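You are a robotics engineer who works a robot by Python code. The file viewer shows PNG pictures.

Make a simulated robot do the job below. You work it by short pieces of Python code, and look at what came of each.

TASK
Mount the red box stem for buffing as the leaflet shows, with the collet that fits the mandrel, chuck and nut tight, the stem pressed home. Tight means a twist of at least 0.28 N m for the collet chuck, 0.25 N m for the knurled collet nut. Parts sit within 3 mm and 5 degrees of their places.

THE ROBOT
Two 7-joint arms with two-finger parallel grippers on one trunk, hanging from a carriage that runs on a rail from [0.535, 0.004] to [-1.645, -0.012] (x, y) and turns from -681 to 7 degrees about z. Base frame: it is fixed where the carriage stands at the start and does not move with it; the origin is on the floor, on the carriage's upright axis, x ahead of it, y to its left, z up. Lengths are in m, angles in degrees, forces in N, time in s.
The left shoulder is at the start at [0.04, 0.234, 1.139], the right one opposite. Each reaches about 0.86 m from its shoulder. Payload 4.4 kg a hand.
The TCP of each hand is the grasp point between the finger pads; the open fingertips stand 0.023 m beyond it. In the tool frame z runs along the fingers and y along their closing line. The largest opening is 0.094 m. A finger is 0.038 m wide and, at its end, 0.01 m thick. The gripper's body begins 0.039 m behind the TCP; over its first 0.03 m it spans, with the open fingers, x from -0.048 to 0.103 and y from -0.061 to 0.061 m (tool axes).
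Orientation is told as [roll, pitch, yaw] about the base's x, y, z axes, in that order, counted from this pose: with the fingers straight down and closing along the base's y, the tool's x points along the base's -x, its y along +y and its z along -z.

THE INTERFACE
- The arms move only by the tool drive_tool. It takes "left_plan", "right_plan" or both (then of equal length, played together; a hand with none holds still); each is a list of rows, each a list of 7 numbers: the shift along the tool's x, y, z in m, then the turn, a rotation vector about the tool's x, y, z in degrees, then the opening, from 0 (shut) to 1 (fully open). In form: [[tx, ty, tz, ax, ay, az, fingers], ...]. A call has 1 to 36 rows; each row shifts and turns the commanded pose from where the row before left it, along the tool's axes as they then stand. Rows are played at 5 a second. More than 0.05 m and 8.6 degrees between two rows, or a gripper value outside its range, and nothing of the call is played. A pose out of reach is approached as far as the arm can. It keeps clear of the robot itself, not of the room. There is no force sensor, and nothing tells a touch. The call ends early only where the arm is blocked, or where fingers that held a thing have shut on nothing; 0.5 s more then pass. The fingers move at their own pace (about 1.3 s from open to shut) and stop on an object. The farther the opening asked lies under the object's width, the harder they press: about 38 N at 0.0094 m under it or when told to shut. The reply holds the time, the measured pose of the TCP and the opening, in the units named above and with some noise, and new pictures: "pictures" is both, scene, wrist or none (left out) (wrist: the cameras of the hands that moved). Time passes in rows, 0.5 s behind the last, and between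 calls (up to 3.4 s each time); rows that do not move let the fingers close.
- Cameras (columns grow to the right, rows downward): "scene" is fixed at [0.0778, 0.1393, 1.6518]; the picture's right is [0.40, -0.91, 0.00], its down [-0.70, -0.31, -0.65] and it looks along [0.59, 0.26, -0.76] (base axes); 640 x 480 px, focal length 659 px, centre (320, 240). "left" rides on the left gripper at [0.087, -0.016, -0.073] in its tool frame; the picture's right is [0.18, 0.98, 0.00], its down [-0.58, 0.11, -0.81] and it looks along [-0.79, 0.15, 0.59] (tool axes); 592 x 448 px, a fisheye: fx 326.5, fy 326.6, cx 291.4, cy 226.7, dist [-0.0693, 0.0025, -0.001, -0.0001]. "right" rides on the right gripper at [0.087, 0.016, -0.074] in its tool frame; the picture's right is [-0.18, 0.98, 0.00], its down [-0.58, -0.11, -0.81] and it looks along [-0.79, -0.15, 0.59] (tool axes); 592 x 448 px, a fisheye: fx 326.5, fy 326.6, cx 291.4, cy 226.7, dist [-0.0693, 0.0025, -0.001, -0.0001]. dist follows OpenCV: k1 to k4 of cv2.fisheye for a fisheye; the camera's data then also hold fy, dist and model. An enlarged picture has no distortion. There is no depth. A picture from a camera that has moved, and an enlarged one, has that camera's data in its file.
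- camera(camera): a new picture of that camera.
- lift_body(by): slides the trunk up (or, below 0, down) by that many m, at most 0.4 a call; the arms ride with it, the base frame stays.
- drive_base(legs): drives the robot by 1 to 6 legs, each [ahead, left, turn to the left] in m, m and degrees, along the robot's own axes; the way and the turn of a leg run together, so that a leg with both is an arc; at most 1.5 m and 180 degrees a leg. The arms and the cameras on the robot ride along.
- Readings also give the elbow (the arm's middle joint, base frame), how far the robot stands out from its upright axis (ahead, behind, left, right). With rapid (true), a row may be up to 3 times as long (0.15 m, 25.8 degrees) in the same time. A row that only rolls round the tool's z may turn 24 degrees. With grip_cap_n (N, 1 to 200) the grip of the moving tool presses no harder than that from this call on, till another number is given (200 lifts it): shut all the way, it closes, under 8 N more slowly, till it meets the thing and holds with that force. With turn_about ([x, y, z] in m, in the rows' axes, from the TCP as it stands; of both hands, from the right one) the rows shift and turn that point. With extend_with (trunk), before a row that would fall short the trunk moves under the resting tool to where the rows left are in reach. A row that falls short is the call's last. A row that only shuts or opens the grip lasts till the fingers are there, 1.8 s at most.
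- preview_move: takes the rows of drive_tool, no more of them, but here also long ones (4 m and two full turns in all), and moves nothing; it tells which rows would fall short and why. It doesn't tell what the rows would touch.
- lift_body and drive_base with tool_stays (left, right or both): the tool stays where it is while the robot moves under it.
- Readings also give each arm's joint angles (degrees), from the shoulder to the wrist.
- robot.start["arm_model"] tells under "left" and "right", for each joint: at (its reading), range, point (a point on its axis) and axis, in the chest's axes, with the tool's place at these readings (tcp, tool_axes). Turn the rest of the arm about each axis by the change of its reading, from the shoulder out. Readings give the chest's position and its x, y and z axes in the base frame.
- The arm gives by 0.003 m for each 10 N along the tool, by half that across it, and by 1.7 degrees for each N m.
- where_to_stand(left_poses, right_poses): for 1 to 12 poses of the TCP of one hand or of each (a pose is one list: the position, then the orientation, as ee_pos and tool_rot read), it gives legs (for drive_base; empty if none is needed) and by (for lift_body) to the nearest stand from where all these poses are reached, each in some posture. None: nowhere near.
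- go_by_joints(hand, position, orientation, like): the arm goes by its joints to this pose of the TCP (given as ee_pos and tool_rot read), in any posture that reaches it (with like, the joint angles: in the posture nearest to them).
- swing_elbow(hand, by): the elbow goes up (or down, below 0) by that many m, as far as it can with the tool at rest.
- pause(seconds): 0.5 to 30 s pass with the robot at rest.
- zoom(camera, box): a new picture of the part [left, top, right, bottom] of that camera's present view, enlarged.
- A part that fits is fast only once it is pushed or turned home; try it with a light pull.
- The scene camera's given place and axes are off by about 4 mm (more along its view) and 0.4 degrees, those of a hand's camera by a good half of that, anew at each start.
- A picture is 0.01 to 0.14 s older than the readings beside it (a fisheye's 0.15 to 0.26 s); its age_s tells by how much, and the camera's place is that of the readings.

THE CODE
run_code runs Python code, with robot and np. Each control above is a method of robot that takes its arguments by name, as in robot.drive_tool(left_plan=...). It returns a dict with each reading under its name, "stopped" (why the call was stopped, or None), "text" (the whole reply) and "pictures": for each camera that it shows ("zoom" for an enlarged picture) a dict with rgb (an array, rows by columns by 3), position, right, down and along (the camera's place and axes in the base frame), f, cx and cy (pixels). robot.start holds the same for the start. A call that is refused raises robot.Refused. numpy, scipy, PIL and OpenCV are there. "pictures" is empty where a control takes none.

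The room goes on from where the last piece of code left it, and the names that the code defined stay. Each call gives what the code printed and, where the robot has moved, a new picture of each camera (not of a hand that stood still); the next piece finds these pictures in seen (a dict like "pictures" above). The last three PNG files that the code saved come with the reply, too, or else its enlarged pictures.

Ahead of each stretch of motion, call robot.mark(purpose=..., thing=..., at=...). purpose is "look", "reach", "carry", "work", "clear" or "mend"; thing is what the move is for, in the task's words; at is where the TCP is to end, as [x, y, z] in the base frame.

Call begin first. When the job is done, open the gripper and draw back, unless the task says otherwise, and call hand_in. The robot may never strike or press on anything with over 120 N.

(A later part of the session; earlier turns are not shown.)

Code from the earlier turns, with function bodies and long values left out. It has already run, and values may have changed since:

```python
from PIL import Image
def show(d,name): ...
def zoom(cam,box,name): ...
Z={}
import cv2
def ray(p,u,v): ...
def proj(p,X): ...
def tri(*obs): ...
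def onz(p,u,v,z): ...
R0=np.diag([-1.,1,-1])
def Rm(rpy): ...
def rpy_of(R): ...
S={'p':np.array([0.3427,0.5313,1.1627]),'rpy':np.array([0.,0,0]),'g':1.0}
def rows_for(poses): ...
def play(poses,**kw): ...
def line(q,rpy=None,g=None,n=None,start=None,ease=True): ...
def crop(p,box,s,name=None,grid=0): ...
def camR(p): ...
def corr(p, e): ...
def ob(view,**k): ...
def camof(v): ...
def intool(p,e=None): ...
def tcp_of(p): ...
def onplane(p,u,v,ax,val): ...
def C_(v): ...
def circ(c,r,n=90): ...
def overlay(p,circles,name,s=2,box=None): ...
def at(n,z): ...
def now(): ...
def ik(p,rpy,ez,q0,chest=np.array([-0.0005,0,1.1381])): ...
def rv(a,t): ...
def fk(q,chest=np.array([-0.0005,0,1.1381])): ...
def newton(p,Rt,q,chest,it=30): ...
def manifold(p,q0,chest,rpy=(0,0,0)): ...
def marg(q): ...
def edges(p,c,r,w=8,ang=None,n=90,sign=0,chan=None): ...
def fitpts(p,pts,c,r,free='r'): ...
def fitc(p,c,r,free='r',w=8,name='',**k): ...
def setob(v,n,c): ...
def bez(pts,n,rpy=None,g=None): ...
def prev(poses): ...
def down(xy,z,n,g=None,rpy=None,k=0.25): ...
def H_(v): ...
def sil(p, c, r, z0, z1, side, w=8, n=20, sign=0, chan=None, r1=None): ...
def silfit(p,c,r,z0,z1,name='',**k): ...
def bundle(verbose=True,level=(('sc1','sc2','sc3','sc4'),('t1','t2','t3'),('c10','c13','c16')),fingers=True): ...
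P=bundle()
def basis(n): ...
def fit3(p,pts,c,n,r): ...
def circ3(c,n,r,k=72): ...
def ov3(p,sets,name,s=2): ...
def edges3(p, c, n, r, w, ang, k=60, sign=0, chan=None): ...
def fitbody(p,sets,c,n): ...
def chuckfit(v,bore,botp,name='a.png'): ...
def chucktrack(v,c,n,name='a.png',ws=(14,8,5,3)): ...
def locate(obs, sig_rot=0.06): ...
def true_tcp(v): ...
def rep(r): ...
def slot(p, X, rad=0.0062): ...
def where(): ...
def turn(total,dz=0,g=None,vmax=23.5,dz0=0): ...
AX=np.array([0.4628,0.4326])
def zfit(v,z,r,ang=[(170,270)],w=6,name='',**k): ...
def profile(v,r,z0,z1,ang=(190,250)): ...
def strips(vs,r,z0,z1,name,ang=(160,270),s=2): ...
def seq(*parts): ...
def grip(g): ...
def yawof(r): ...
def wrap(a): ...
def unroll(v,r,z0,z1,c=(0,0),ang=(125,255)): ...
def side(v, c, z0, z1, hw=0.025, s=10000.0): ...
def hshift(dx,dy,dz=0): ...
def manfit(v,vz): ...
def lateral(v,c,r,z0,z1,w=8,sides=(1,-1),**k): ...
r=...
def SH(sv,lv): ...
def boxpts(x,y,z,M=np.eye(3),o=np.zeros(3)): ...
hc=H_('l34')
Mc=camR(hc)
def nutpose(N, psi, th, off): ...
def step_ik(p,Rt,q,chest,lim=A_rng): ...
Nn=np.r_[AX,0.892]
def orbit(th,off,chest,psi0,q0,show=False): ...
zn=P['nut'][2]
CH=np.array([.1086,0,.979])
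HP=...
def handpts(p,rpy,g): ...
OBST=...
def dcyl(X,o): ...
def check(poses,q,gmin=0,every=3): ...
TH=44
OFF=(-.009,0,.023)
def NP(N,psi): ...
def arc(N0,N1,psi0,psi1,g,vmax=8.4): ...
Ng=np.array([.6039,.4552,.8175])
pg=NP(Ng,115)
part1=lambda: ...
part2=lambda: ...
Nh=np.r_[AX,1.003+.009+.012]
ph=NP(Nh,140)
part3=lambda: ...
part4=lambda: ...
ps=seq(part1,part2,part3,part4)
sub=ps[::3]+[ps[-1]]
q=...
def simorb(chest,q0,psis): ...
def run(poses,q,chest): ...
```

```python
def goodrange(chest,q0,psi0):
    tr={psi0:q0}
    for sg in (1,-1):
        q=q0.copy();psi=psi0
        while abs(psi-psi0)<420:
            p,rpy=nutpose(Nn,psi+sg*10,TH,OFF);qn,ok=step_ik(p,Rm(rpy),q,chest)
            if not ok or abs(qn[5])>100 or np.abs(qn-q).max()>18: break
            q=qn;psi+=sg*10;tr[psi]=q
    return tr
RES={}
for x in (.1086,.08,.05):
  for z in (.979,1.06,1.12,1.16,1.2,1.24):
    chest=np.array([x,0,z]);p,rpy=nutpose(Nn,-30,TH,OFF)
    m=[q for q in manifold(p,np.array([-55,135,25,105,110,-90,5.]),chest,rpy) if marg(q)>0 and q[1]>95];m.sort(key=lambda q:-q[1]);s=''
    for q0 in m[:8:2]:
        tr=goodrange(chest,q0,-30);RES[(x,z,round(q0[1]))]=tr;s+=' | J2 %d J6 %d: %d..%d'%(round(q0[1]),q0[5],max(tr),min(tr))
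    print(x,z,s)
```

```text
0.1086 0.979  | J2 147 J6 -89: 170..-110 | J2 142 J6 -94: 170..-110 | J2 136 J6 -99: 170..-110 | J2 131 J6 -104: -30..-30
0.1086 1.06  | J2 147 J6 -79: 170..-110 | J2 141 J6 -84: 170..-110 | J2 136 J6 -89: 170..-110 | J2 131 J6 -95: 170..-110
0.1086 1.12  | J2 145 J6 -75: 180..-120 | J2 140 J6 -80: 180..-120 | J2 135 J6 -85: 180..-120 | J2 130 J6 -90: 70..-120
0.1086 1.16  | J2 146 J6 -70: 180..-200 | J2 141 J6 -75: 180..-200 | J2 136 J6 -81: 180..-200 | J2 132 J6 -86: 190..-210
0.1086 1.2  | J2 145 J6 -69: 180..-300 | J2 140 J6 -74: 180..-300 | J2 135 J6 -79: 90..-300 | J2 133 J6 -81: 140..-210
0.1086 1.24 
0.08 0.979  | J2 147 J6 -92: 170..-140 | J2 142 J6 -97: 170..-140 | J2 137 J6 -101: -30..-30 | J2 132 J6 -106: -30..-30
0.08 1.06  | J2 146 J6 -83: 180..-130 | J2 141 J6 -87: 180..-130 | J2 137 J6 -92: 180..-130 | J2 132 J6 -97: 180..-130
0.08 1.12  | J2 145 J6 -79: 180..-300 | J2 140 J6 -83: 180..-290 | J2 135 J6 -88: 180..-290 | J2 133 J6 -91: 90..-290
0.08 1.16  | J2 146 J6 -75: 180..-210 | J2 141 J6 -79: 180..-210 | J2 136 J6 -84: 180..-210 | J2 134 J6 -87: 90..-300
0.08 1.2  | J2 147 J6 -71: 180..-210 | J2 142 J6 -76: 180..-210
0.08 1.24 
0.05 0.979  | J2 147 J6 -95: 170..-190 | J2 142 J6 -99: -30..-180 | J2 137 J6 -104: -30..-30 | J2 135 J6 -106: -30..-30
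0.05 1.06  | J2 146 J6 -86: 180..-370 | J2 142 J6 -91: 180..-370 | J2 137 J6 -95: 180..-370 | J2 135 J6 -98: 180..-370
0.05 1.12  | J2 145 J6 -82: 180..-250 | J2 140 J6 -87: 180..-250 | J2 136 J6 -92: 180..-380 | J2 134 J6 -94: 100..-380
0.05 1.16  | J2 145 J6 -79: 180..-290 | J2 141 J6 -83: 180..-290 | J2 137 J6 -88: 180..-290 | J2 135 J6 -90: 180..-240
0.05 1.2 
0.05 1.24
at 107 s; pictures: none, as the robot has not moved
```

```python
for key in [(.1086,.979,147),(.1086,.979,142),(.1086,1.06,141)]:
    tr=RES[key];print(key)
    for k in sorted(tr)[::-3]:
        pts=fk(tr[k],np.array([key[0],0,key[1]]))[2];print('   ',k,tr[k].round(0),pts[3].round(2),'fore',round((dcyl(np.linspace(pts[3],pts[5],30),OBST['mandrel'])-.045)*1e3))
qnow=np.array(r['left_joint angles'])
for dz in (0,.075):
  chest=CH+[0,0,dz]
  for psip,psis in [(60,60),(60,90),(75,100),(90,120),(90,150),(115,160)]:
    pg=NP(Ng,psip);ph=NP(Nh,psis)
    a=seq(part1,lambda:bez([[.49,.436,1.065],[pg[0],pg[1],1.07],pg+[0,0,.14],pg],22,rpy=[0,TH,psip],g=.78),lambda:bez([pg+[0,0,.15],pg+[0,0,.27],ph+[.02,0,.06],ph+[0,0,.04],ph],18,rpy=[0,TH,psis],g=0.53),lambda:line(NP(np.r_[AX,.894],psis),n=12))
    q1,ok1=run(a[6:29],qnow,chest);q2,ok2=run(a[29:],q1,chest)
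    o=simorb(chest,q2,np.arange(psis,-111,-5));Q=np.array([k[1] for k in o]);o2=simorb(chest,Q[-1],np.arange(o[-1][0],166,5));Q2=np.array([k[1] for k in o2]);o3=simorb(chest,Q2[-1],np.arange(o2[-1][0],-111,-5));Q3=np.array([k[1] for k in o3])
    print(dz,psip,psis,'pick',ok1,q1.round(0),'place',ok2,q2.round(0),'| J6min',Q[:,5].min().round(),Q2[:,5].min().round(),Q3[:,5].min().round(),'rate',[(np.abs(np.diff(k,axis=0)).max()/5).round(1) for k in (Q,Q2,Q3)])
```

```text
(0.1086, 0.979, 147)
    170 [ 12. 143. -40. 141. 164.   3. 137.] [0.11 0.48 1.26] fore 69
    140 [ 21. 130. -42. 130. 164. -26. 110.] [0.09 0.53 1.2 ] fore 69
    110 [ 16. 122. -34. 118. 164. -52.  90.] [0.12 0.56 1.16] fore 69
    80 [ -3. 122. -19. 108. 164. -73.  68.] [0.19 0.56 1.17] fore 69
    50 [-20. 133. -10. 102. 164. -86.  40.] [0.26 0.51 1.2 ] fore 58
    20 [-28. 142.  -6. 101. 156. -91.  17.] [0.31 0.47 1.22] fore 46
    -10 [-29. 146.   0. 106. 140. -92.   2.] [0.33 0.45 1.23] fore 45
    -40 [-28. 147.   5. 116. 123. -88. -11.] [0.32 0.44 1.24] fore 52
    -70 [-23. 146.   7. 127. 104. -83. -22.] [0.3  0.44 1.25] fore 60
    -100 [-16. 142.   4. 139.  83. -76. -35.] [0.26 0.46 1.26] fore 67
(0.1086, 0.979, 142)
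    170 [ 12. 143. -40. 141. 164.   3. 137.] [0.11 0.48 1.26] fore 69
    140 [ 21. 130. -42. 130. 164. -26. 110.] [0.09 0.53 1.2 ] fore 69
    110 [ 16. 122. -34. 118. 164. -52.  90.] [0.12 0.56 1.16] fore 69
    80 [ -3. 122. -19. 108. 164. -73.  68.] [0.19 0.56 1.17] fore 69
    50 [-20. 133. -10. 102. 164. -86.  40.] [0.26 0.51 1.2 ] fore 58
    20 [-27. 137.  -2. 101. 152. -94.  22.] [0.3  0.49 1.21] fore 44
    -10 [-30. 140.   5. 106. 136. -96.   6.] [0.32 0.47 1.22] fore 41
    -40 [-28. 142.   9. 116. 120. -93.  -8.] [0.32 0.46 1.23] fore 46
    -70 [-24. 141.  11. 127. 102. -89. -21.] [0.3  0.47 1.23] fore 55
    -100 [-16. 136.   8. 139.  82. -83. -36.] [0.26 0.49 1.23] fore 64
(0.1086, 1.06, 141)
    170 [  3. 131. -42. 141. 164.  16. 127.] [0.16 0.53 1.29] fore 69
    140 [ 15. 122. -47. 130. 164. -16. 101.] [0.12 0.56 1.24] fore 69
    110 [  6. 118. -37. 118. 164. -43.  81.] [0.16 0.57 1.22] fore 69
    80 [-14. 120. -19. 108. 164. -64.  60.] [0.22 0.56 1.23] fore 69
    50 [-30. 128.  -7. 102. 160. -78.  39.] [0.29 0.53 1.24] fore 63
    20 [-38. 134.   1. 102. 148. -85.  23.] [0.33 0.5  1.25] fore 54
    -10 [-40. 139.   6. 107. 133. -86.   9.] [0.36 0.48 1.26] fore 52
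    -40 [-39. 142.   8. 116. 116. -83.  -3.] [0.36 0.46 1.27] fore 57
    -70 [-36. 144.   8. 128.  96. -79. -12.] [0.35 0.45 1.29] fore 63
    -100 [-31. 142.   3. 139.  71. -73. -21.] [0.33 0.46 1.3 ] fore 67
0 60 60 pick True [-56. 130.  20.  70. 164. -90.  47.] place True [-13. 107.   8. 103. 147. -93.  73.] | J6min -112.0 -112.0 -115.0 rate [np.float64(1.0), np.float64(3.0), np.float64(4.6)]
0 60 90 pick True [-56. 130.  20.  70. 164. -90.  47.] place True [ 28. 103. -29. 111. 144. -77.  97.] | J6min -115.0 -115.0 -115.0 rate [np.float64(4.6), np.float64(13.8), np.float64(4.6)]
0 75 100 pick True [-52. 124.  21.  75. 164. -81.  60.] place True [ 33. 107. -36. 114. 146. -68. 102.] | J6min -115.0 -115.0 -115.0 rate [np.float64(4.6), np.float64(13.8), np.float64(4.6)]
0 90 120 pick True [-46. 119.  18.  82. 164. -70.  72.] place True [ 34. 116. -42. 121. 148. -49. 112.] | J6min -115.0 -115.0 -115.0 rate [np.float64(4.6), np.float64(13.8), np.float64(4.6)]
0 90 150 pick True [-46. 119.  18.  82. 164. -70.  72.] place True [ 25. 130. -43. 133. 147. -19. 134.] | J6min -115.0 -115.0 -115.0 rate [np.float64(4.6), np.float64(13.8), np.float64(4.6)]
0 115 160 pick True [-31. 115.   5.  94. 164. -48.  90.] place True [ 18. 137. -41. 137. 155.  -8. 135.] | J6min -115.0 -115.0 -115.0 rate [np.float64(4.6), np.float64(13.8), np.float64(4.6)]
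0.075 60 60 pick False [-66. 130.  22.  68. 164. -85.  43.] place True [-23. 108.   4. 104. 145. -83.  64.] | J6min -99.0 -100.0 -115.0 rate [np.float64(0.8), np.float64(1.7), np.float64(3.1)]
0.075 60 90 pick False [-66. 130.  22.  68. 164. -85.  43.] place True [ 13. 105. -30. 111. 146. -66.  86.] | J6min -115.0 -115.0 -109.0 rate [np.float64(3.1), np.float64(9.0), np.float64(1.8)]
0.075 75 100 pick True [-64. 123.  25.  73. 164. -76.  55.] place True [ 29. 105. -43. 115. 143. -60.  95.] | J6min -115.0 -115.0 -109.0 rate [np.float64(3.1), np.float64(9.0), np.float64(1.8)]
0.075 90 120 pick True [-59. 118.  24.  80. 164. -65.  67.] place True [ 34. 111. -52. 122. 142. -42. 108.] | J6min -115.0 -115.0 -109.0 rate [np.float64(3.1), np.float64(9.0), np.float64(1.8)]
0.075 90 150 pick True [-59. 118.  24.  80. 164. -65.  67.] place True [ 18. 123. -48. 134. 139.  -9. 134.] | J6min -115.0 -115.0 -109.0 rate [np.float64(3.1), np.float64(9.0), np.float64(1.8)]
0.075 115 160 pick True [-47. 112.  14.  92. 164. -43.  85.] place True [  9. 129. -45. 138. 156.   4. 126.] | J6min -115.0 -115.0 -109.0 rate [np.float64(3.1), np.float64(9.0), np.float64(1.8)]
at 107 s; pictures: none, as the robot has not moved
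```

```python
def cyc(chest,q,th,off,hi,lo,n=3):
    out=[];q=q.copy()
    for k in range(2*n-1):
        Q=[];ok=True
        for psi in (np.linspace(hi,lo,int((hi-lo)/4)+1) if k%2==0 else np.linspace(lo,hi,int((hi-lo)/4)+1)):
            p,rpy=nutpose(Nn,psi,th,off);q,o=step_ik(p,Rm(rpy),q,chest);ok&=o;Q.append(q)
        Q=np.array(Q);out.append('%s J6 %d/%d m%d r%.1f'%('ok' if ok else 'FAIL',Q[:,5].min(),Q[:,5].max(),min(map(marg,Q)),np.abs(np.diff(Q,axis=0)).max()/4))
    return out
def freerange(chest,q0,psi0,th,off):
    tr={psi0:q0}
    for sg in (1,-1):
        q=q0.copy();psi=psi0
        while abs(psi-psi0)<420:
            p,rpy=nutpose(Nn,psi+sg*5,th,off);qn,ok=step_ik(p,Rm(rpy),q,chest)
            if not ok or abs(qn[5])>100 or np.abs(qn-q).max()>8 or marg(qn)<1: break
            q=qn;psi+=sg*5;tr[psi]=q
    return tr
RES={}
for th,off,chs in [(33,(.007,0,.023),[(.1086,.979),(.1086,1.06),(.1086,1.12)]),(44,OFF,[(.1086,.979),(.1086,1.06),(.1086,1.17),(.05,1.06),(.05,1.1)])]:
  for x,z in chs:
    chest=np.array([x,0,z]);p,rpy=nutpose(Nn,-30,th,off)
    m=[q for q in manifold(p,np.array([-45,135,15,110,110,-85,0.]),chest,rpy) if marg(q)>0 and q[1]>95];m.sort(key=lambda q:-q[1]);s=''
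    for q0 in m[:9:2]:
        tr=freerange(chest,q0,-30,th,off);RES[(th,x,z,round(q0[1]))]=tr;s+=' | J2 %d J6 %d: %d..%d'%(round(q0[1]),q0[5],max(tr),min(tr))
    print(th,x,z,s)
```

```text
33 0.1086 0.979  | J2 145 J6 -81: 45..-120 | J2 139 J6 -86: 65..-120 | J2 134 J6 -91: 90..-120 | J2 132 J6 -93: 110..-120 | J2 127 J6 -98: 160..-120
33 0.1086 1.06  | J2 146 J6 -69: 50..-30 | J2 141 J6 -73: 70..-115 | J2 136 J6 -79: 100..-115 | J2 131 J6 -84: 135..-115 | J2 128 J6 -86: 155..-115
33 0.1086 1.12  | J2 146 J6 -62: 60..-30 | J2 141 J6 -67: 85..-125 | J2 136 J6 -72: 115..-125 | J2 131 J6 -77: 150..-125 | J2 129 J6 -80: 165..-125
44 0.1086 0.979  | J2 147 J6 -90: -30..-30 | J2 141 J6 -94: 45..-110 | J2 136 J6 -99: -30..-110 | J2 133 J6 -102: -30..-30 | J2 129 J6 -107: -30..-30
44 0.1086 1.06  | J2 146 J6 -80: 45..-30 | J2 140 J6 -85: 60..-110 | J2 135 J6 -90: 85..-110 | J2 133 J6 -93: 100..-110 | J2 128 J6 -98: 70..-110
44 0.1086 1.17  | J2 147 J6 -69: 60..-30 | J2 142 J6 -74: 90..-55 | J2 137 J6 -79: 110..-200 | J2 134 J6 -82: 85..-200 | J2 130 J6 -87: 140..-205
44 0.05 1.06  | J2 145 J6 -88: 45..-45 | J2 140 J6 -92: 70..-365 | J2 138 J6 -95: 105..-360 | J2 134 J6 -99: -25..-350 | J2 130 J6 -104: -30..-30
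44 0.05 1.1  | J2 145 J6 -84: 50..-40 | J2 140 J6 -89: 95..-370 | J2 138 J6 -91: 125..-370 | J2 134 J6 -95: 100..-365 | J2 130 J6 -100: -30..-30
at 107 s; pictures: none, as the robot has not moved
```

```python
TH=38;OFF=(-.001,0,.023);OFF2=(.0065,0,.023)
Ng=np.array([.6039,.4552,.808+.0128]);Nh=np.r_[AX,1.003+.0128+.010]
for dz in (0,.07):
  chest=CH+[0,0,dz]
  for psip,psis in [(50,50),(60,75),(75,100),(90,130),(100,150)]:
    pg=NP(Ng,psip);ph=NP(Nh,psis)
    a=seq(part1,lambda:bez([[.49,.436,1.065],[pg[0],pg[1],1.07],pg+[0,0,.14],pg],22,rpy=[0,TH,psip],g=.78),lambda:bez([pg+[0,0,.15],pg+[0,0,.27],ph+[.02,0,.06],ph+[0,0,.04],ph],18,rpy=[0,TH,psis],g=0.53),lambda:line(NP(np.r_[AX,.898],psis),n=12))
    q1,ok1=run(a[6:29],qnow,chest);q2,ok2=run(a[29:],q1,chest)
    o=simorb(chest,q2,np.arange(psis,-111,-5));Q=np.array([k[1] for k in o])
    q3,_=run([(*nutpose(Nn,psi,33,OFF2),0) for psi in np.arange(-110,146,5)],Q[-1],chest)
    print(dz,psip,psis,'pick',ok1,q1.round(0),'place',ok2,q2.round(0),'| J6min',Q[:,5].min().round(),'rate',(np.abs(np.diff(Q,axis=0)).max()/5).round(1),cyc(chest,q3,33,OFF2,145,-110,2))
for key in [(33,.1086,.979,127),(33,.1086,1.06,128)]:
    tr=RES[key];print(key)
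    for k in sorted(tr)[::-6]:
        pts=fk(tr[k],np.array([key[1],0,key[2]]))[2];print('   ',k,tr[k].round(0),pts[3].round(2),'fore',round((dcyl(np.linspace(pts[3],pts[5],30),OBST['mandrel'])-.045)*1e3))
```

```text
0 50 50 pick True [-54. 136.  13.  70. 163. -89.  37.] place True [-16. 122.  -2. 103. 151. -87.  54.] | J6min -100.0 rate 0.9 ['ok J6 -97/-23 m0 r1.0', 'ok J6 -98/-24 m4 r1.0', 'ok J6 -99/-24 m4 r1.0']
0 60 75 pick True [-52. 132.  14.  72. 164. -85.  45.] place True [  1. 113. -11. 108. 148. -80.  79.] | J6min -104.0 rate 1.0 ['ok J6 -102/-26 m4 r1.1', 'ok J6 -102/-29 m4 r1.6', 'ok J6 -104/-29 m4 r2.5']
0 75 100 pick True [-48. 127.  14.  77. 164. -77.  59.] place True [ 19. 115. -28. 115. 148. -64.  97.] | J6min -107.0 rate 1.2 ['ok J6 -115/-30 m0 r3.3', 'ok J6 -115/-77 m0 r4.8', 'ok J6 -115/-77 m0 r1.2']
0 90 130 pick True [-42. 123.  11.  84. 164. -67.  71.] place True [ 22. 126. -38. 125. 152. -39. 116.] | J6min -107.0 rate 1.3 ['ok J6 -115/-30 m0 r3.2', 'ok J6 -115/-77 m0 r4.8', 'ok J6 -115/-77 m0 r1.2']
0 100 150 pick True [-38. 121.   8.  88. 164. -59.  79.] place True [ 17. 136. -39. 133. 155. -20. 129.] | J6min -107.0 rate 1.4 ['ok J6 -115/-30 m0 r3.4', 'ok J6 -115/-77 m0 r4.8', 'ok J6 -115/-77 m0 r1.2']
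0.07 50 50 pick True [-64. 135.  17.  68. 161. -84.  35.] place True [-24. 119.  -0. 104. 146. -80.  52.] | J6min -90.0 rate 0.7 ['ok J6 -88/-12 m0 r0.9', 'ok J6 -88/-13 m2 r0.9', 'ok J6 -90/-13 m2 r0.9']
0.07 60 75 pick True [-62. 132.  16.  70. 164. -79.  42.] place True [ -9. 114. -14. 109. 149. -69.  70.] | J6min -92.0 rate 0.8 ['ok J6 -90/-13 m2 r0.9', 'ok J6 -90/-14 m2 r1.0', 'ok J6 -92/-14 m2 r1.2']
0.07 75 100 pick True [-58. 126.  18.  76. 164. -71.  55.] place True [ 10. 114. -31. 116. 148. -54.  90.] | J6min -97.0 rate 1.4 ['ok J6 -115/-15 m0 r2.6', 'ok J6 -115/-63 m0 r1.4', 'ok J6 -115/-63 m0 r1.4']
0.07 90 130 pick True [-54. 122.  16.  82. 164. -62.  67.] place True [ 14. 123. -42. 126. 152. -29. 108.] | J6min -98.0 rate 2.0 ['ok J6 -95/-84 m2 r2.1', 'ok J6 -96/-85 m2 r2.2', 'ok J6 -95/-84 m2 r2.2']
0.07 100 150 pick True [-49. 119.  13.  86. 164. -54.  75.] place True [  8. 130. -42. 134. 156.  -9. 121.] | J6min -98.0 rate 2.3 ['ok J6 -95/-84 m2 r2.2', 'ok J6 -96/-85 m2 r2.2', 'ok J6 -95/-84 m2 r2.2']
(33, 0.1086, 0.979, 127)
    160 [  9. 144. -38. 136. 162. -12. 132.] [0.13 0.47 1.27] fore 58
    130 [ 15. 131. -36. 126. 154. -37. 113.] [0.11 0.53 1.21] fore 58
    100 [ 12. 121. -27. 116. 149. -60.  94.] [0.14 0.56 1.16] fore 58
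    70 [ -3. 115.  -8. 108. 145. -79.  75.] [0.19 0.58 1.13] fore 58
    40 [-19. 118.   7. 104. 141. -90.  52.] [0.24 0.56 1.14] fore 47
    10 [-28. 123.  15. 105. 133. -96.  30.] [0.27 0.54 1.15] fore 33
    -20 [-30. 126.  20. 111. 122. -98.  10.] [0.29 0.53 1.16] fore 28
    -50 [-29. 126.  22. 120. 109. -98.  -8.] [0.29 0.53 1.17] fore 31
    -80 [-25. 123.  23. 131.  94. -96. -27.] [0.26 0.54 1.16] fore 40
    -110 [-16. 114.  19. 140.  80. -94. -52.] [0.22 0.57 1.12] fore 52
(33, 0.1086, 1.06, 128)
    155 [ -1. 134. -40. 135. 161.  -3. 121.] [0.18 0.52 1.31] fore 58
    125 [  6. 124. -38. 125. 152. -29. 104.] [0.15 0.56 1.25] fore 58
    95 [  1. 115. -26. 115. 145. -53.  86.] [0.17 0.58 1.21] fore 58
    65 [-16. 112.  -5. 108. 139. -72.  68.] [0.22 0.58 1.18] fore 58
    35 [-32. 118.   8. 105. 136. -82.  46.] [0.27 0.56 1.2 ] fore 51
    5 [-38. 124.  14. 107. 127. -86.  26.] [0.31 0.54 1.21] fore 43
    -25 [-40. 128.  17. 113. 115. -87.   9.] [0.32 0.52 1.22] fore 41
    -55 [-38. 129.  18. 123. 100. -86.  -6.] [0.32 0.52 1.23] fore 45
    -85 [-34. 127.  15. 133.  83. -83. -22.] [0.3  0.53 1.24] fore 51
    -115 [-24. 121.   7. 142.  65. -78. -44.] [0.26 0.55 1.22] fore 57
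at 107 s; pictures: none, as the robot has not moved
```

```python
robot.mark(purpose='clear',thing='mandrel',at=[0.462,0.434,1.033])
r=play(seq(lambda:[(S['p']+[0,0,.005],S['rpy'],0.0)],lambda:grip(.55)))
r=robot.lift_body(by=0.062);print(r['text'])
t,R=now()
CH=np.array([.1086,0,r['chest position'][2]])
S['p']=(t+np.array(r['left_ee_pos']))/2;S['rpy']=np.array([-.15,0,20.15])
Z['s35']=zoom('scene',[175,280,285,380],'b.png')
a=side('s31',AX,.86,.93,.026,1.2e4);b=side('s35',AX,.86,.93,.026,1.2e4)
im=np.hstack([a,b]).copy()
for y in range(0,im.shape[0],60): cv2.line(im,(0,y),(im.shape[1],y),(0,255,255),1)
Image.fromarray(im).save('a.png')
Z['l35']=zoom('left',[225,10,365,170],'c.png')
pg=NP(Ng,58)
ps=bez([[.485,.440,1.06],[pg[0],pg[1],1.05],pg+[0,0,.13],pg+[0,0,.008]],18,rpy=[0,TH,58],g=.76)
check(ps,r['left_joint angles'],every=2);prev(ps+[(pg,ps[-1][1],.76)])
```

```text
t 108.0 pos [0.4629, 0.4337, 0.9695] rot [-0.1, -0.1, 20.3] w 0.0518 | d mm [ 1.8 -0.9 -0.5] dyaw 0.3 chest [0.0, 0.0] 0.0011 J [4.4, 129.6, -5.0, 120.8, 125.7, -71.5, 41.5] stop None
time_s: 109.3
left_ee_pos: [0.4631, 0.4334, 1.0321]
left_tool_rot: [-0.1, 0.0, 20.3]
left_grip_width: 0.0518
left_joint angles: [4.3, 129.9, -5.1, 120.7, 125.8, -71.3, 41.3]
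left_elbow: [0.1615, 0.5237, 1.2837]
right_ee_pos: [0.7223, 0.0927, 0.9622]
right_tool_rot: [0.1, 0.0, 0.1]
right_grip_width: 0.0941
right_joint angles: [94.3, -7.5, -80.9, 47.6, -92.6, 99.2, -124.7]
right_elbow: [0.5141, -0.1526, 1.0727]
trunk travel left (down, up): [-0.418, 0.352]
robot x, y, heading: [0.1112, 0.0001, -0.1]
stands out: [0.668, 0.094, 0.605, 0.299]
chest position: [0.1083, 0.0008, 1.0405]
chest axes: [[1.0, 0.0011, -0.0002], [-0.0011, 1.0, -0.0001], [0.0002, 0.0001, 1.0]]
tcp from cam [0.4629 0.4331 1.031 ] [-0.09  0.07 20.22] d mm [ 1.8 -1.5 61. ]
0 True [0.464 0.433 1.032] [-0.  0. 20.] [  4. 130.  -5. 120. 126. -72.  41.] body 70 mandrel fing 25 mandrel fore 146 wrist 141 zmin 1.0092
2 True [0.471 0.436 1.038] [-0.  3. 23.] [  2. 131.  -3. 117. 129. -74.  42.] body 75 mandrel fing 27 mandrel fore 152 wrist 147 zmin 1.0141
4 True [0.494 0.441 1.044] [-0.  7. 27.] [ -5. 132.   0. 110. 134. -77.  42.] body 83 mandrel fing 28 mandrel fore 161 wrist 156 zmin 1.0187
6 True [0.531 0.449 1.04 ] [-0. 13. 33.] [-15. 134.   4. 100. 140. -81.  41.] body 89 mandrel fing 38 mandrel fore 169 wrist 165 zmin 1.0135
8 True [0.57  0.458 1.019] [-0. 19. 39.] [-27. 135.   8.  89. 146. -84.  41.] body 97 mandrel fing 62 mandrel fore 163 wrist 174 zmin 0.9906
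10 True [0.597 0.464 0.978] [-0. 25. 46.] [-38. 135.  11.  80. 152. -85.  42.] body 103 mandrel fing 81 mandrel fore 140 wrist 173 zmin 0.9487
12 True [0.608 0.466 0.926] [-0. 31. 51.] [-47. 134.  13.  75. 157. -84.  42.] body 90 c10 fing 80 c13 fore 109 wrist 168 zmin 0.8966
14 True [0.611 0.467 0.879] [-0. 35. 55.] [-55. 133.  14.  73. 161. -82.  42.] body 40 c10 fing 54 c10 fore 83 wrist 166 zmin 0.8493
16 True [0.611 0.467 0.851] [-0. 38. 58.] [-59. 133.  16.  71. 163. -81.  41.] body 18 c10 fing 34 c10 fore 70 wrist 170 zmin 0.8214
17 True [0.611 0.467 0.848] [ 0. 38. 58.] [-60. 133.  16.  71. 163. -81.  41.] body 17 c10 fing 32 c10 fore 68 wrist 170 zmin 0.8177
at 109 s; pictures: scene, right, left, b.png, a.png, c.png
```

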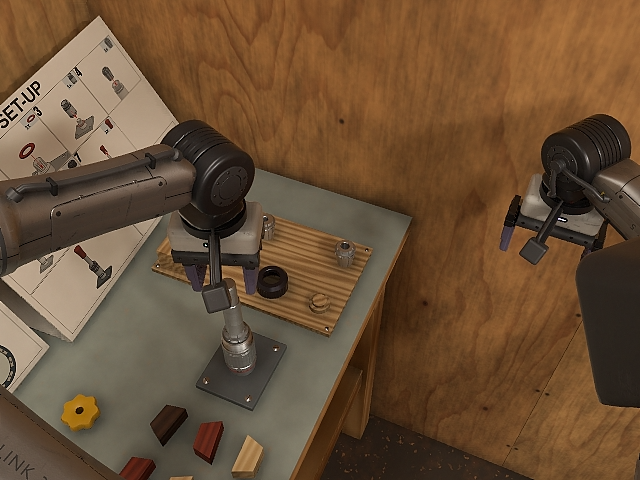

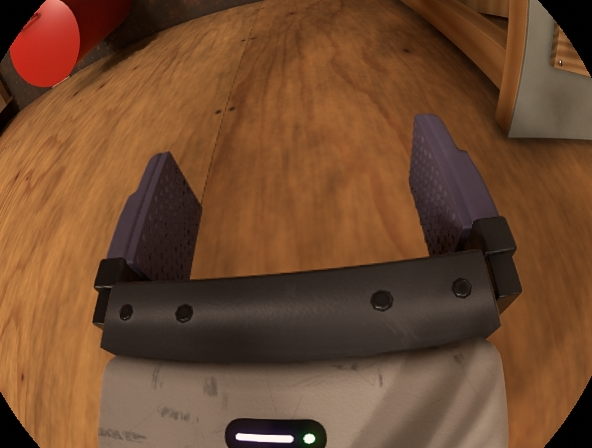

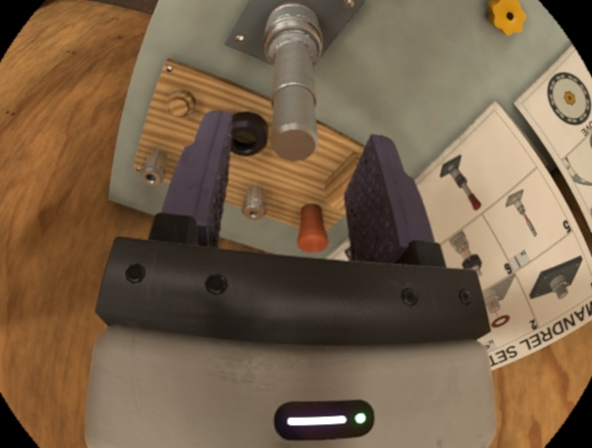

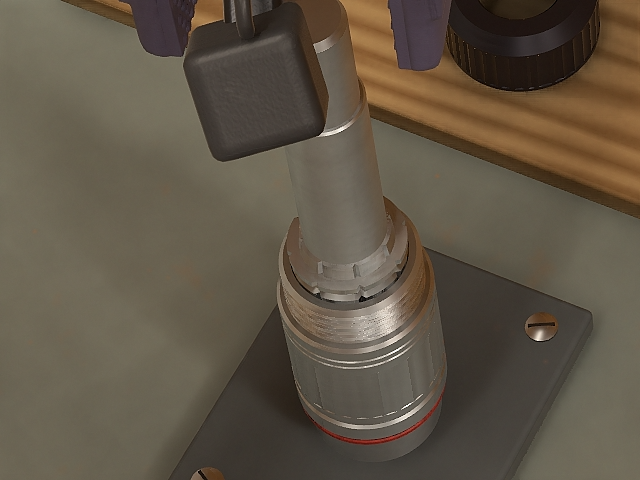

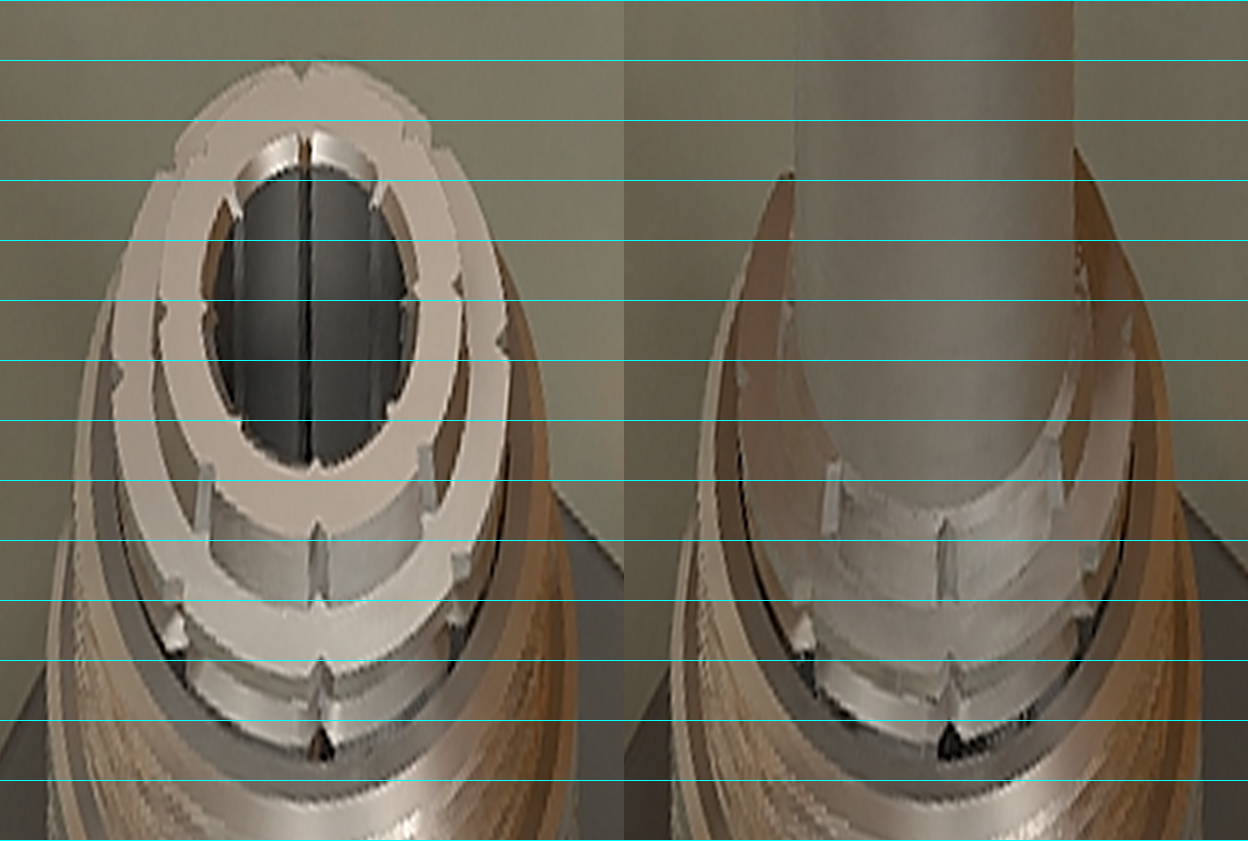

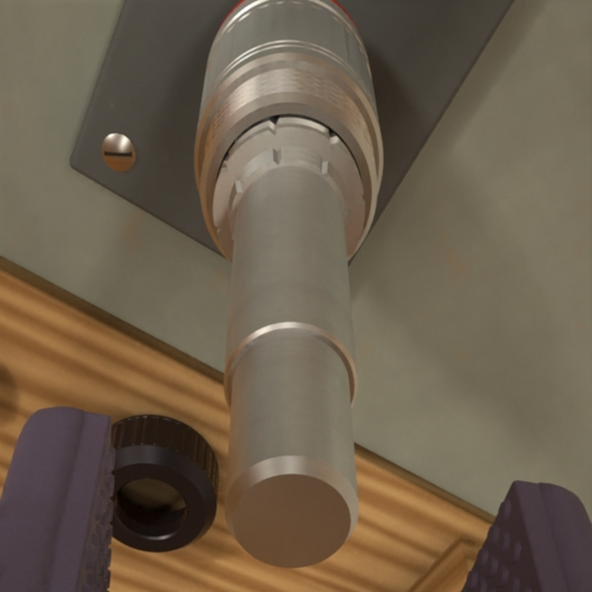

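```python
_,rt=fitc(C_('s_a'),P['man'],.0085,w=3,name='top radius')
p=H_('l35');c,_=fitc(p,onz(p,292,521,-.029),.0085,free='z',w=8,name='mandrel top');t,R=true_tcp('l35');print(t+R@R0@c)
robot.mark(purpose='reach',thing='knurled collet nut',at=[float(v) for v in pg.round(4)])
r=play(ps);now()
Z['l36']=zoom('left',[190,40,410,260],'a.png')
Z['s36']=zoom('scene',[220,225,330,325],'b.png')
Z['s36_m']=zoom('scene',[180,265,290,380],'c.png')
```

```text
top radius c [0.599  0.6091 0.9441] r mm 8.81 med 0.003 n 90
mandrel top c [-0.0041 -0.0008 -0.0258] r mm 8.5 med 0.002 n 90
[0.45928203 0.43091947 1.00515422]
t 113.2 pos [0.6091, 0.4673, 0.848] rot [0.0, 37.8, 58.2] w 0.0719 | d mm [-1.9  0.8  0.5] dyaw 0.2 chest [0.0, 0.0001] 0.0011 J [-63.0, 127.3, 27.1, 70.7, 154.3, -83.5, 47.4] stop None
tcp from cam [0.6105 0.4669 0.8466] [-0.09 37.88 58.03] d mm [-0.5  0.3 -0.9]
at 113 s; pictures: scene, left, a.png, b.png, c.png
```

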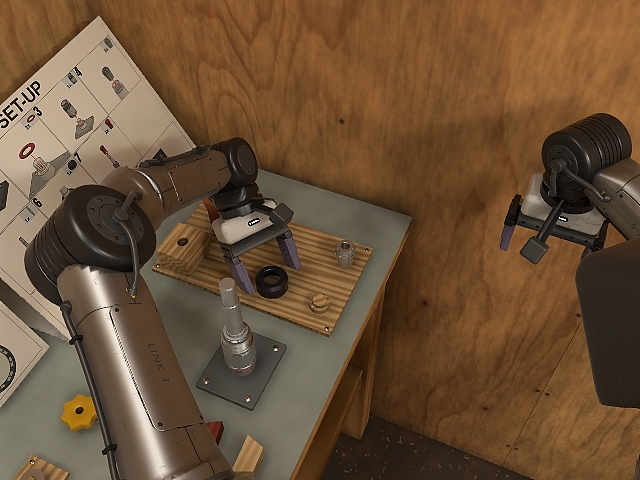

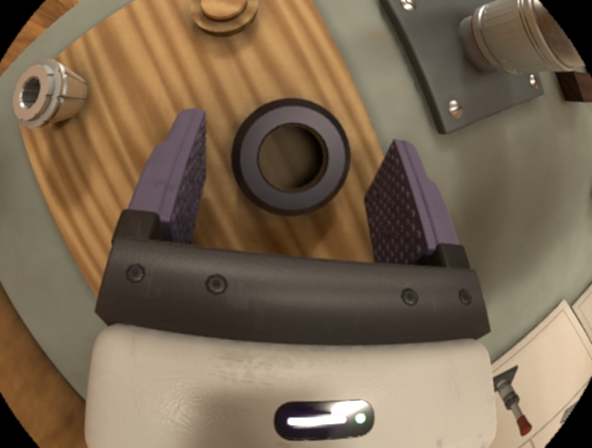

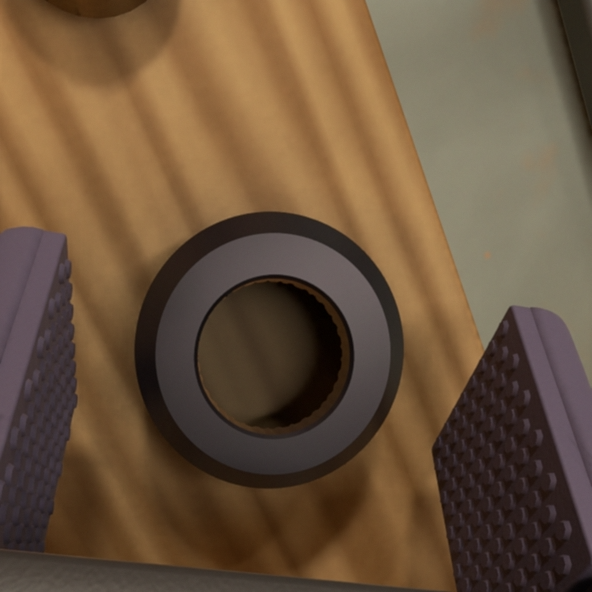

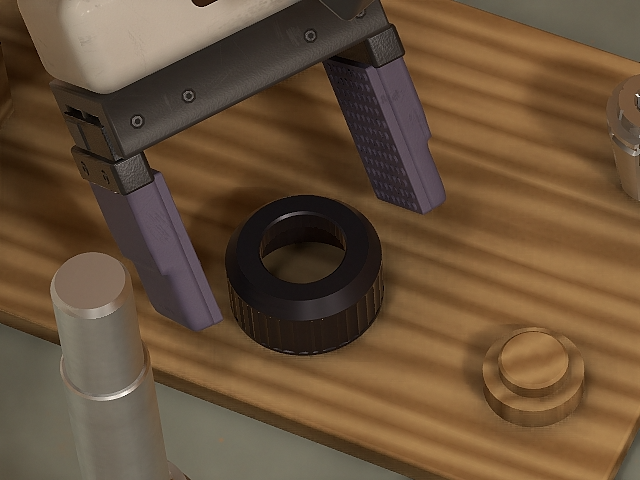

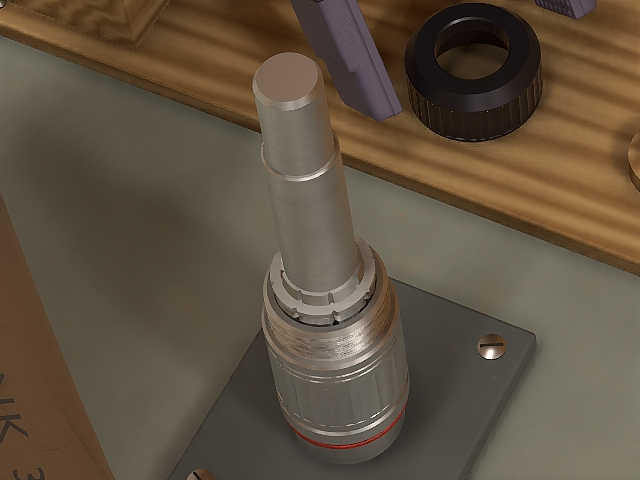

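```python
def L_(v,th=None,off=None):
    th=TH if th is None else th;off=OFF if off is None else off
    q=intool(Z[v]);M=Rm([0,th,0]);q['position']=M@(q['position']-np.array(off))
    for k in ('right','down','along'): q[k]=M@q[k]
    return q
p=H_('l35');c,_=fitc(p,c,.00875,free='z',w=8,name='mandrel top');t,R=true_tcp('l35');print(t+R@R0@c)
zfit('s36_m',1.003,.0088,ang=[(0,360)],w=5);fitc(C_('s36_m'),np.r_[AX,1.003],.0088,w=5)
p=L_('l36')
co,_=fitc(p,onz(p,269,350,-.001),.025,free='z',w=10,sign=1,chan=[1,0,0],name='outer edge')
ct,rt=fitc(p,co+[0,0,.0045],.021,w=8,sign=-1,chan=[0,0,1],name='top face')
ci,ri=fitc(p,ct,.014,w=6,sign=1,chan=[0,0,1],name='hole chamfer')
t,R=true_tcp('l36');print('N now',t+R@np.array(OFF))
print(fitc(C_('l36'),P['nut'],.021,w=10,sign=-1,chan=[0,0,1],name='world'))
ov3(SH('s36','l36'),[boxpts((-.019,.019),(s*.036,s*.046),(-.023,.039)) for s in (1,-1)],'a.png')
```

```text
mandrel top c [-0.0017 -0.0003 -0.0288] r mm 8.75 med 0.004 n 90
[0.46138335 0.43220574 1.00213868]
 s36_m z 1.00391 med 0.183 120
 c [0.4631 0.4333 1.003 ] r mm 8.84 med 0.007 n 90
outer edge c [-0.0009 -0.0007 -0.0014] r mm 25.0 med 0.004 n 90
top face c [-0.0009 -0.0007  0.0031] r mm 21.14 med 0.001 n 90
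hole chamfer c [-0.0009 -0.0007  0.0031] r mm 14.39 med 0.001 n 90
N now [0.60348055 0.4555592  0.82785745]
world c [0.6037 0.4543 0.8324] r mm 20.91 med 0.0 n 90
(array([0.60366654, 0.45426844, 0.83240713]), np.float64(0.020908196478105434))
at 113 s; pictures: a.png
```

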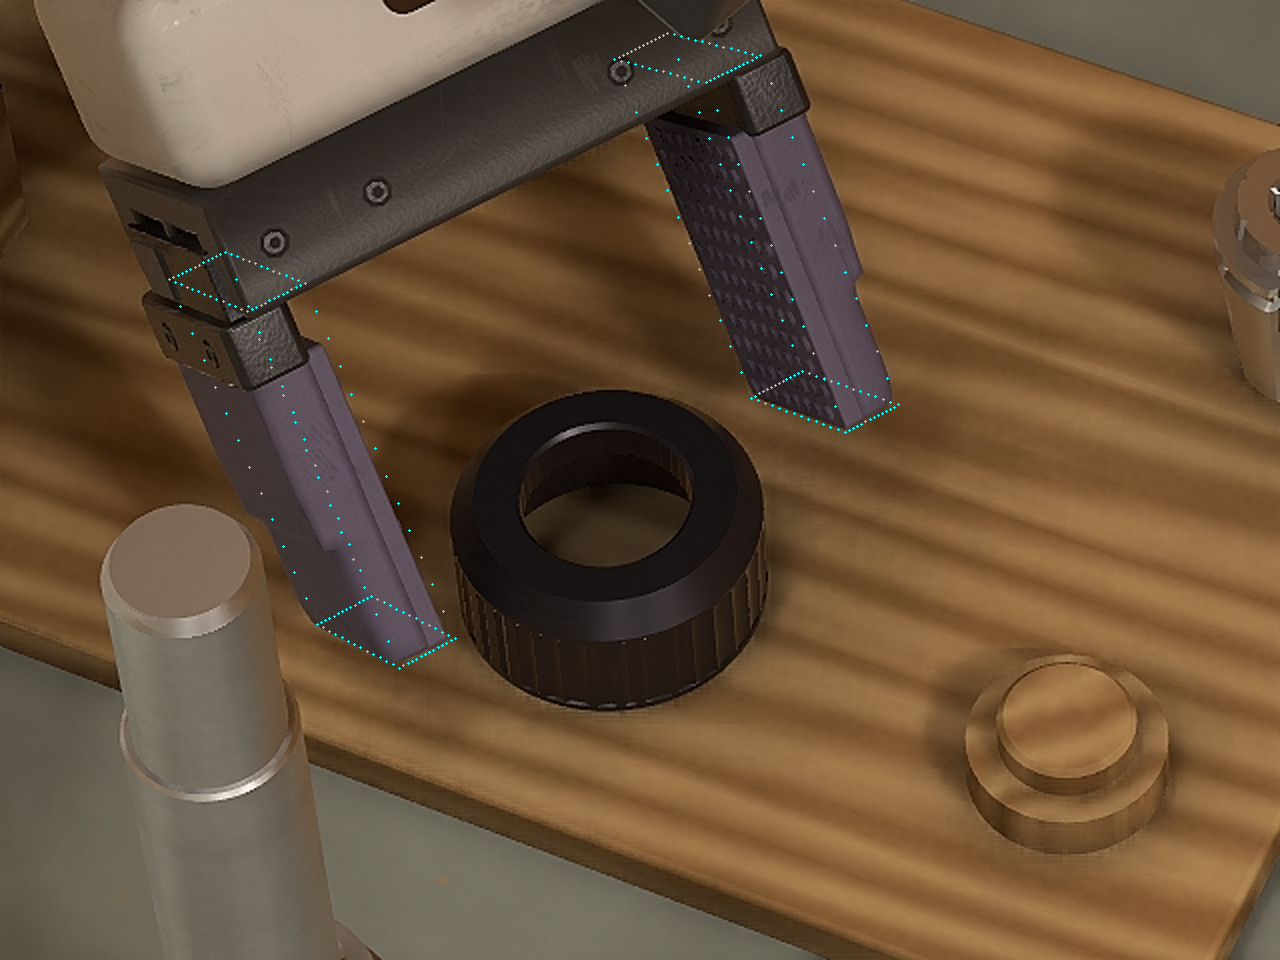

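```python
q=S['p']+hshift(-.0009,-.0007,-.0077)
ps=seq(lambda:line(q,g=.64,n=3),lambda:grip(0.0),lambda:grip(0.0));prev(ps)
r=play(ps);now()
Z['l37']=zoom('left',[200,70,390,250],'a.png')
Z['s37']=zoom('scene',[220,225,330,325],'b.png')
def nutfit(v,c0,th=None,off=None):
    p=L_(v,th,off)
    ct,rt=fitc(p,c0,.021,free='z',w=12,sign=-1,chan=[0,0,1],name='top face')
    pts=edges(p,ct,.021,3,sign=-1,chan=[0,0,1]);pi=edges(p,ct,.0143,3,sign=1,chan=[0,0,1]);po=edges(p,ct-[0,0,.0045],.02485,4,sign=1,chan=[1,0,0])
    c,n,e=fitbody(p,[(pts,0,.021),(pi,0,.0143),(po,.0045,.02485)],ct,[0,0,1]);print('3d',c.round(4),'tilt x,y deg',np.degrees(n[:2]).round(2),round(e,3));return c,n
nutfit('l36',[-.0009,-.0007,.0035]);nutfit('l37',[0,0,.0115])
```

```text
t 115.5 pos [0.6106, 0.4668, 0.8404] rot [-0.1, 38.0, 58.0] w 0.0493 | d mm [-0.5  1.4  0.6] dyaw 0.0 chest [0.0, 0.0] 0.0011 J [-64.2, 127.5, 27.4, 70.2, 154.5, -82.9, 46.9] stop None
tcp from cam [0.6109 0.4664 0.8404] [ 0.06 37.86 58.01] d mm [-0.2  0.9  0.5]
top face c [-0.001  -0.0008  0.004 ] r mm 21.0 med 0.0 n 90
3d [-0.0009 -0.0008  0.004 ] tilt x,y deg [0.31 0.49] 0.012
top face c [-0.0011  0.      0.0134] r mm 21.0 med 0.001 n 90
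3d [-0.0011 -0.      0.0135] tilt x,y deg [0.27 0.21] 0.016
at 116 s; pictures: scene, left, a.png, b.png
```

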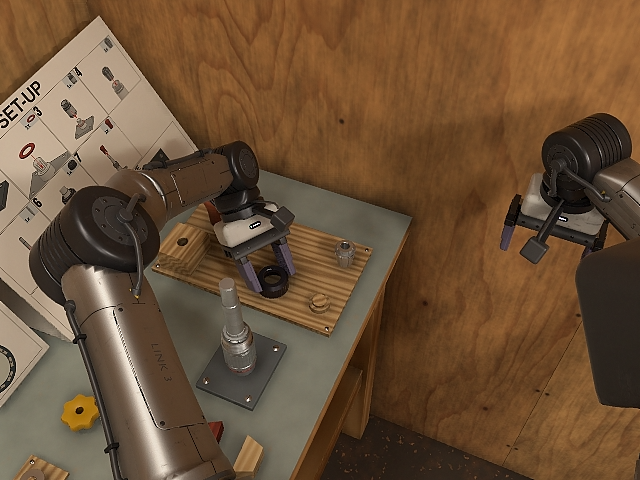

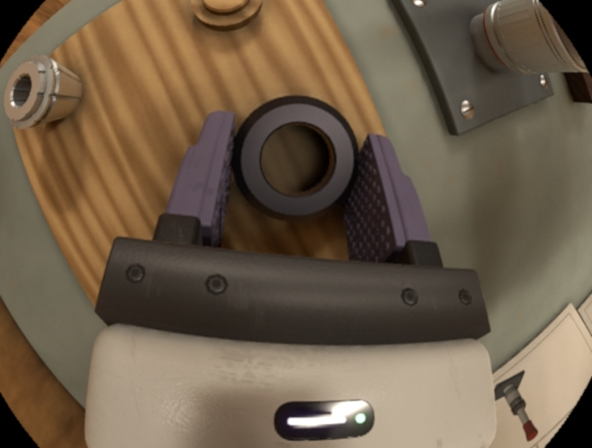

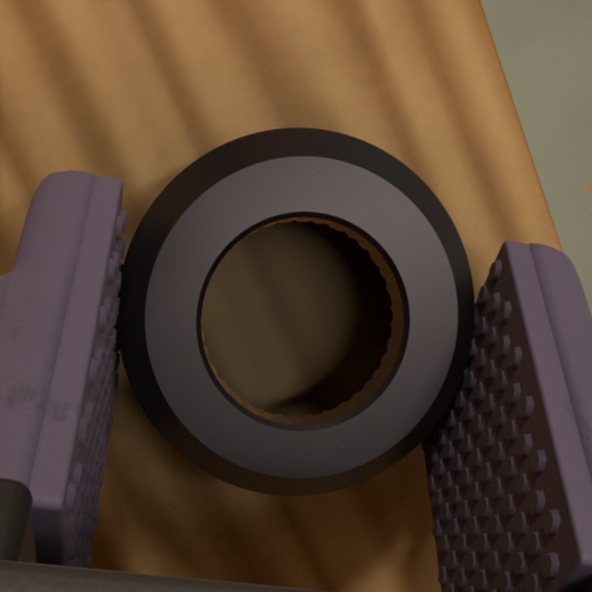

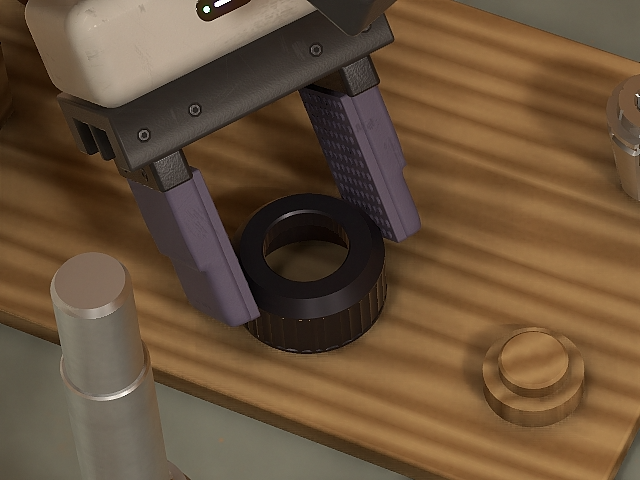

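```python
psis=68
def hx(psi): return np.array([np.cos(np.radians(psi)),np.sin(np.radians(psi)),0])
ph=NP(np.r_[AX,1.023]+.0011*hx(psis),psis)
robot.mark(purpose='carry',thing='knurled collet nut',at=[float(v) for v in (ph-[0,0,.125]).round(4)])
r=play(line(S['p']+[0,0,.025],n=3))
Z['l38']=robot.zoom(camera='left',box=[200,70,390,250])['pictures']['zoom']
c,n=nutfit('l38',[-.0011,0,.0134])
if abs(c[2]-.0134)<.0015 and np.abs(n[:2]).max()<.04:
    p0=S['p'];ps=bez([p0+[0,0,.12],p0+[-.01,0,.25],ph+[.02,0,.06],ph+[0,0,.04],ph],15,rpy=[0,TH,psis])
    check(ps,r['left_joint angles'],gmin=.53);prev(ps)
    r=play(ps);now()
    Z['l39']=zoom('left',[200,70,390,250],'a.png')
    c,n=nutfit('l39',[-.0011,0,.0134])
    Z['s39']=zoom('scene',[170,225,290,345],'b.png')
```

```text
t 116.6 pos [0.6107, 0.4683, 0.865] rot [-0.1, 38.0, 58.0] w 0.0493 | d mm [-0.4  2.9  0.2] dyaw 0.0 chest [0.0, 0.0001] 0.0011 J [-61.0, 127.2, 27.2, 70.9, 154.0, -85.0, 48.6] stop None
top face c [-0.0011 -0.      0.0134] r mm 21.0 med 0.002 n 90
3d [-0.0011 -0.      0.0134] tilt x,y deg [0.26 0.14] 0.015
0 True [0.611 0.465 0.871] [ 0. 38. 58.] [-60. 127.  27.  71. 154. -86.  49.] body 32 c10 fing 47 c10 fore 76 wrist 166 zmin 0.8416
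3 True [0.605 0.465 0.961] [ 0. 38. 60.] [-48. 126.  26.  73. 154. -93.  56.] body 107 mandrel fing 86 mandrel fore 118 wrist 180 zmin 0.9311
6 True [0.556 0.458 1.066] [ 0. 38. 62.] [ -29.  122.   23.   82.  154. -100.   69.] body 124 mandrel fing 66 mandrel fore 177 wrist 204 zmin 1.0365
9 True [0.487 0.448 1.079] [ 0. 38. 66.] [-10. 112.  16.  96. 150. -99.  81.] body 107 mandrel fing 48 mandrel fore 178 wrist 180 zmin 1.0490
12 True [0.469 0.446 1.05 ] [ 0. 38. 68.] [ -4. 106.  11. 102. 145. -98.  87.] body 78 mandrel fing 25 mandrel fore 153 wrist 151 zmin 1.0202
14 True [0.468 0.446 1.042] [ 0. 38. 68.] [ -3. 105.  11. 103. 144. -97.  87.] body 72 mandrel fing 20 mandrel fore 147 wrist 144 zmin 1.0119
t 120.0 pos [0.4686, 0.4465, 1.0414] rot [0.2, 38.0, 68.1] w 0.0493 | d mm [ 0.4  0.5 -0.3] dyaw 0.1 chest [0.0001, 0.0001] 0.0011 J [-3.0, 106.1, 9.3, 102.8, 144.9, -96.4, 85.8] stop None
tcp from cam [0.4685 0.4467 1.0432] [ 0.21 37.86 68.04] d mm [0.3 0.7 1.5]
top face c [-0.0011  0.      0.0134] r mm 21.0 med 0.018 n 78
3d [-0.0011 -0.      0.0135] tilt x,y deg [0.29 0.07] 0.015
at 120 s; pictures: scene, left, a.png, b.png
```

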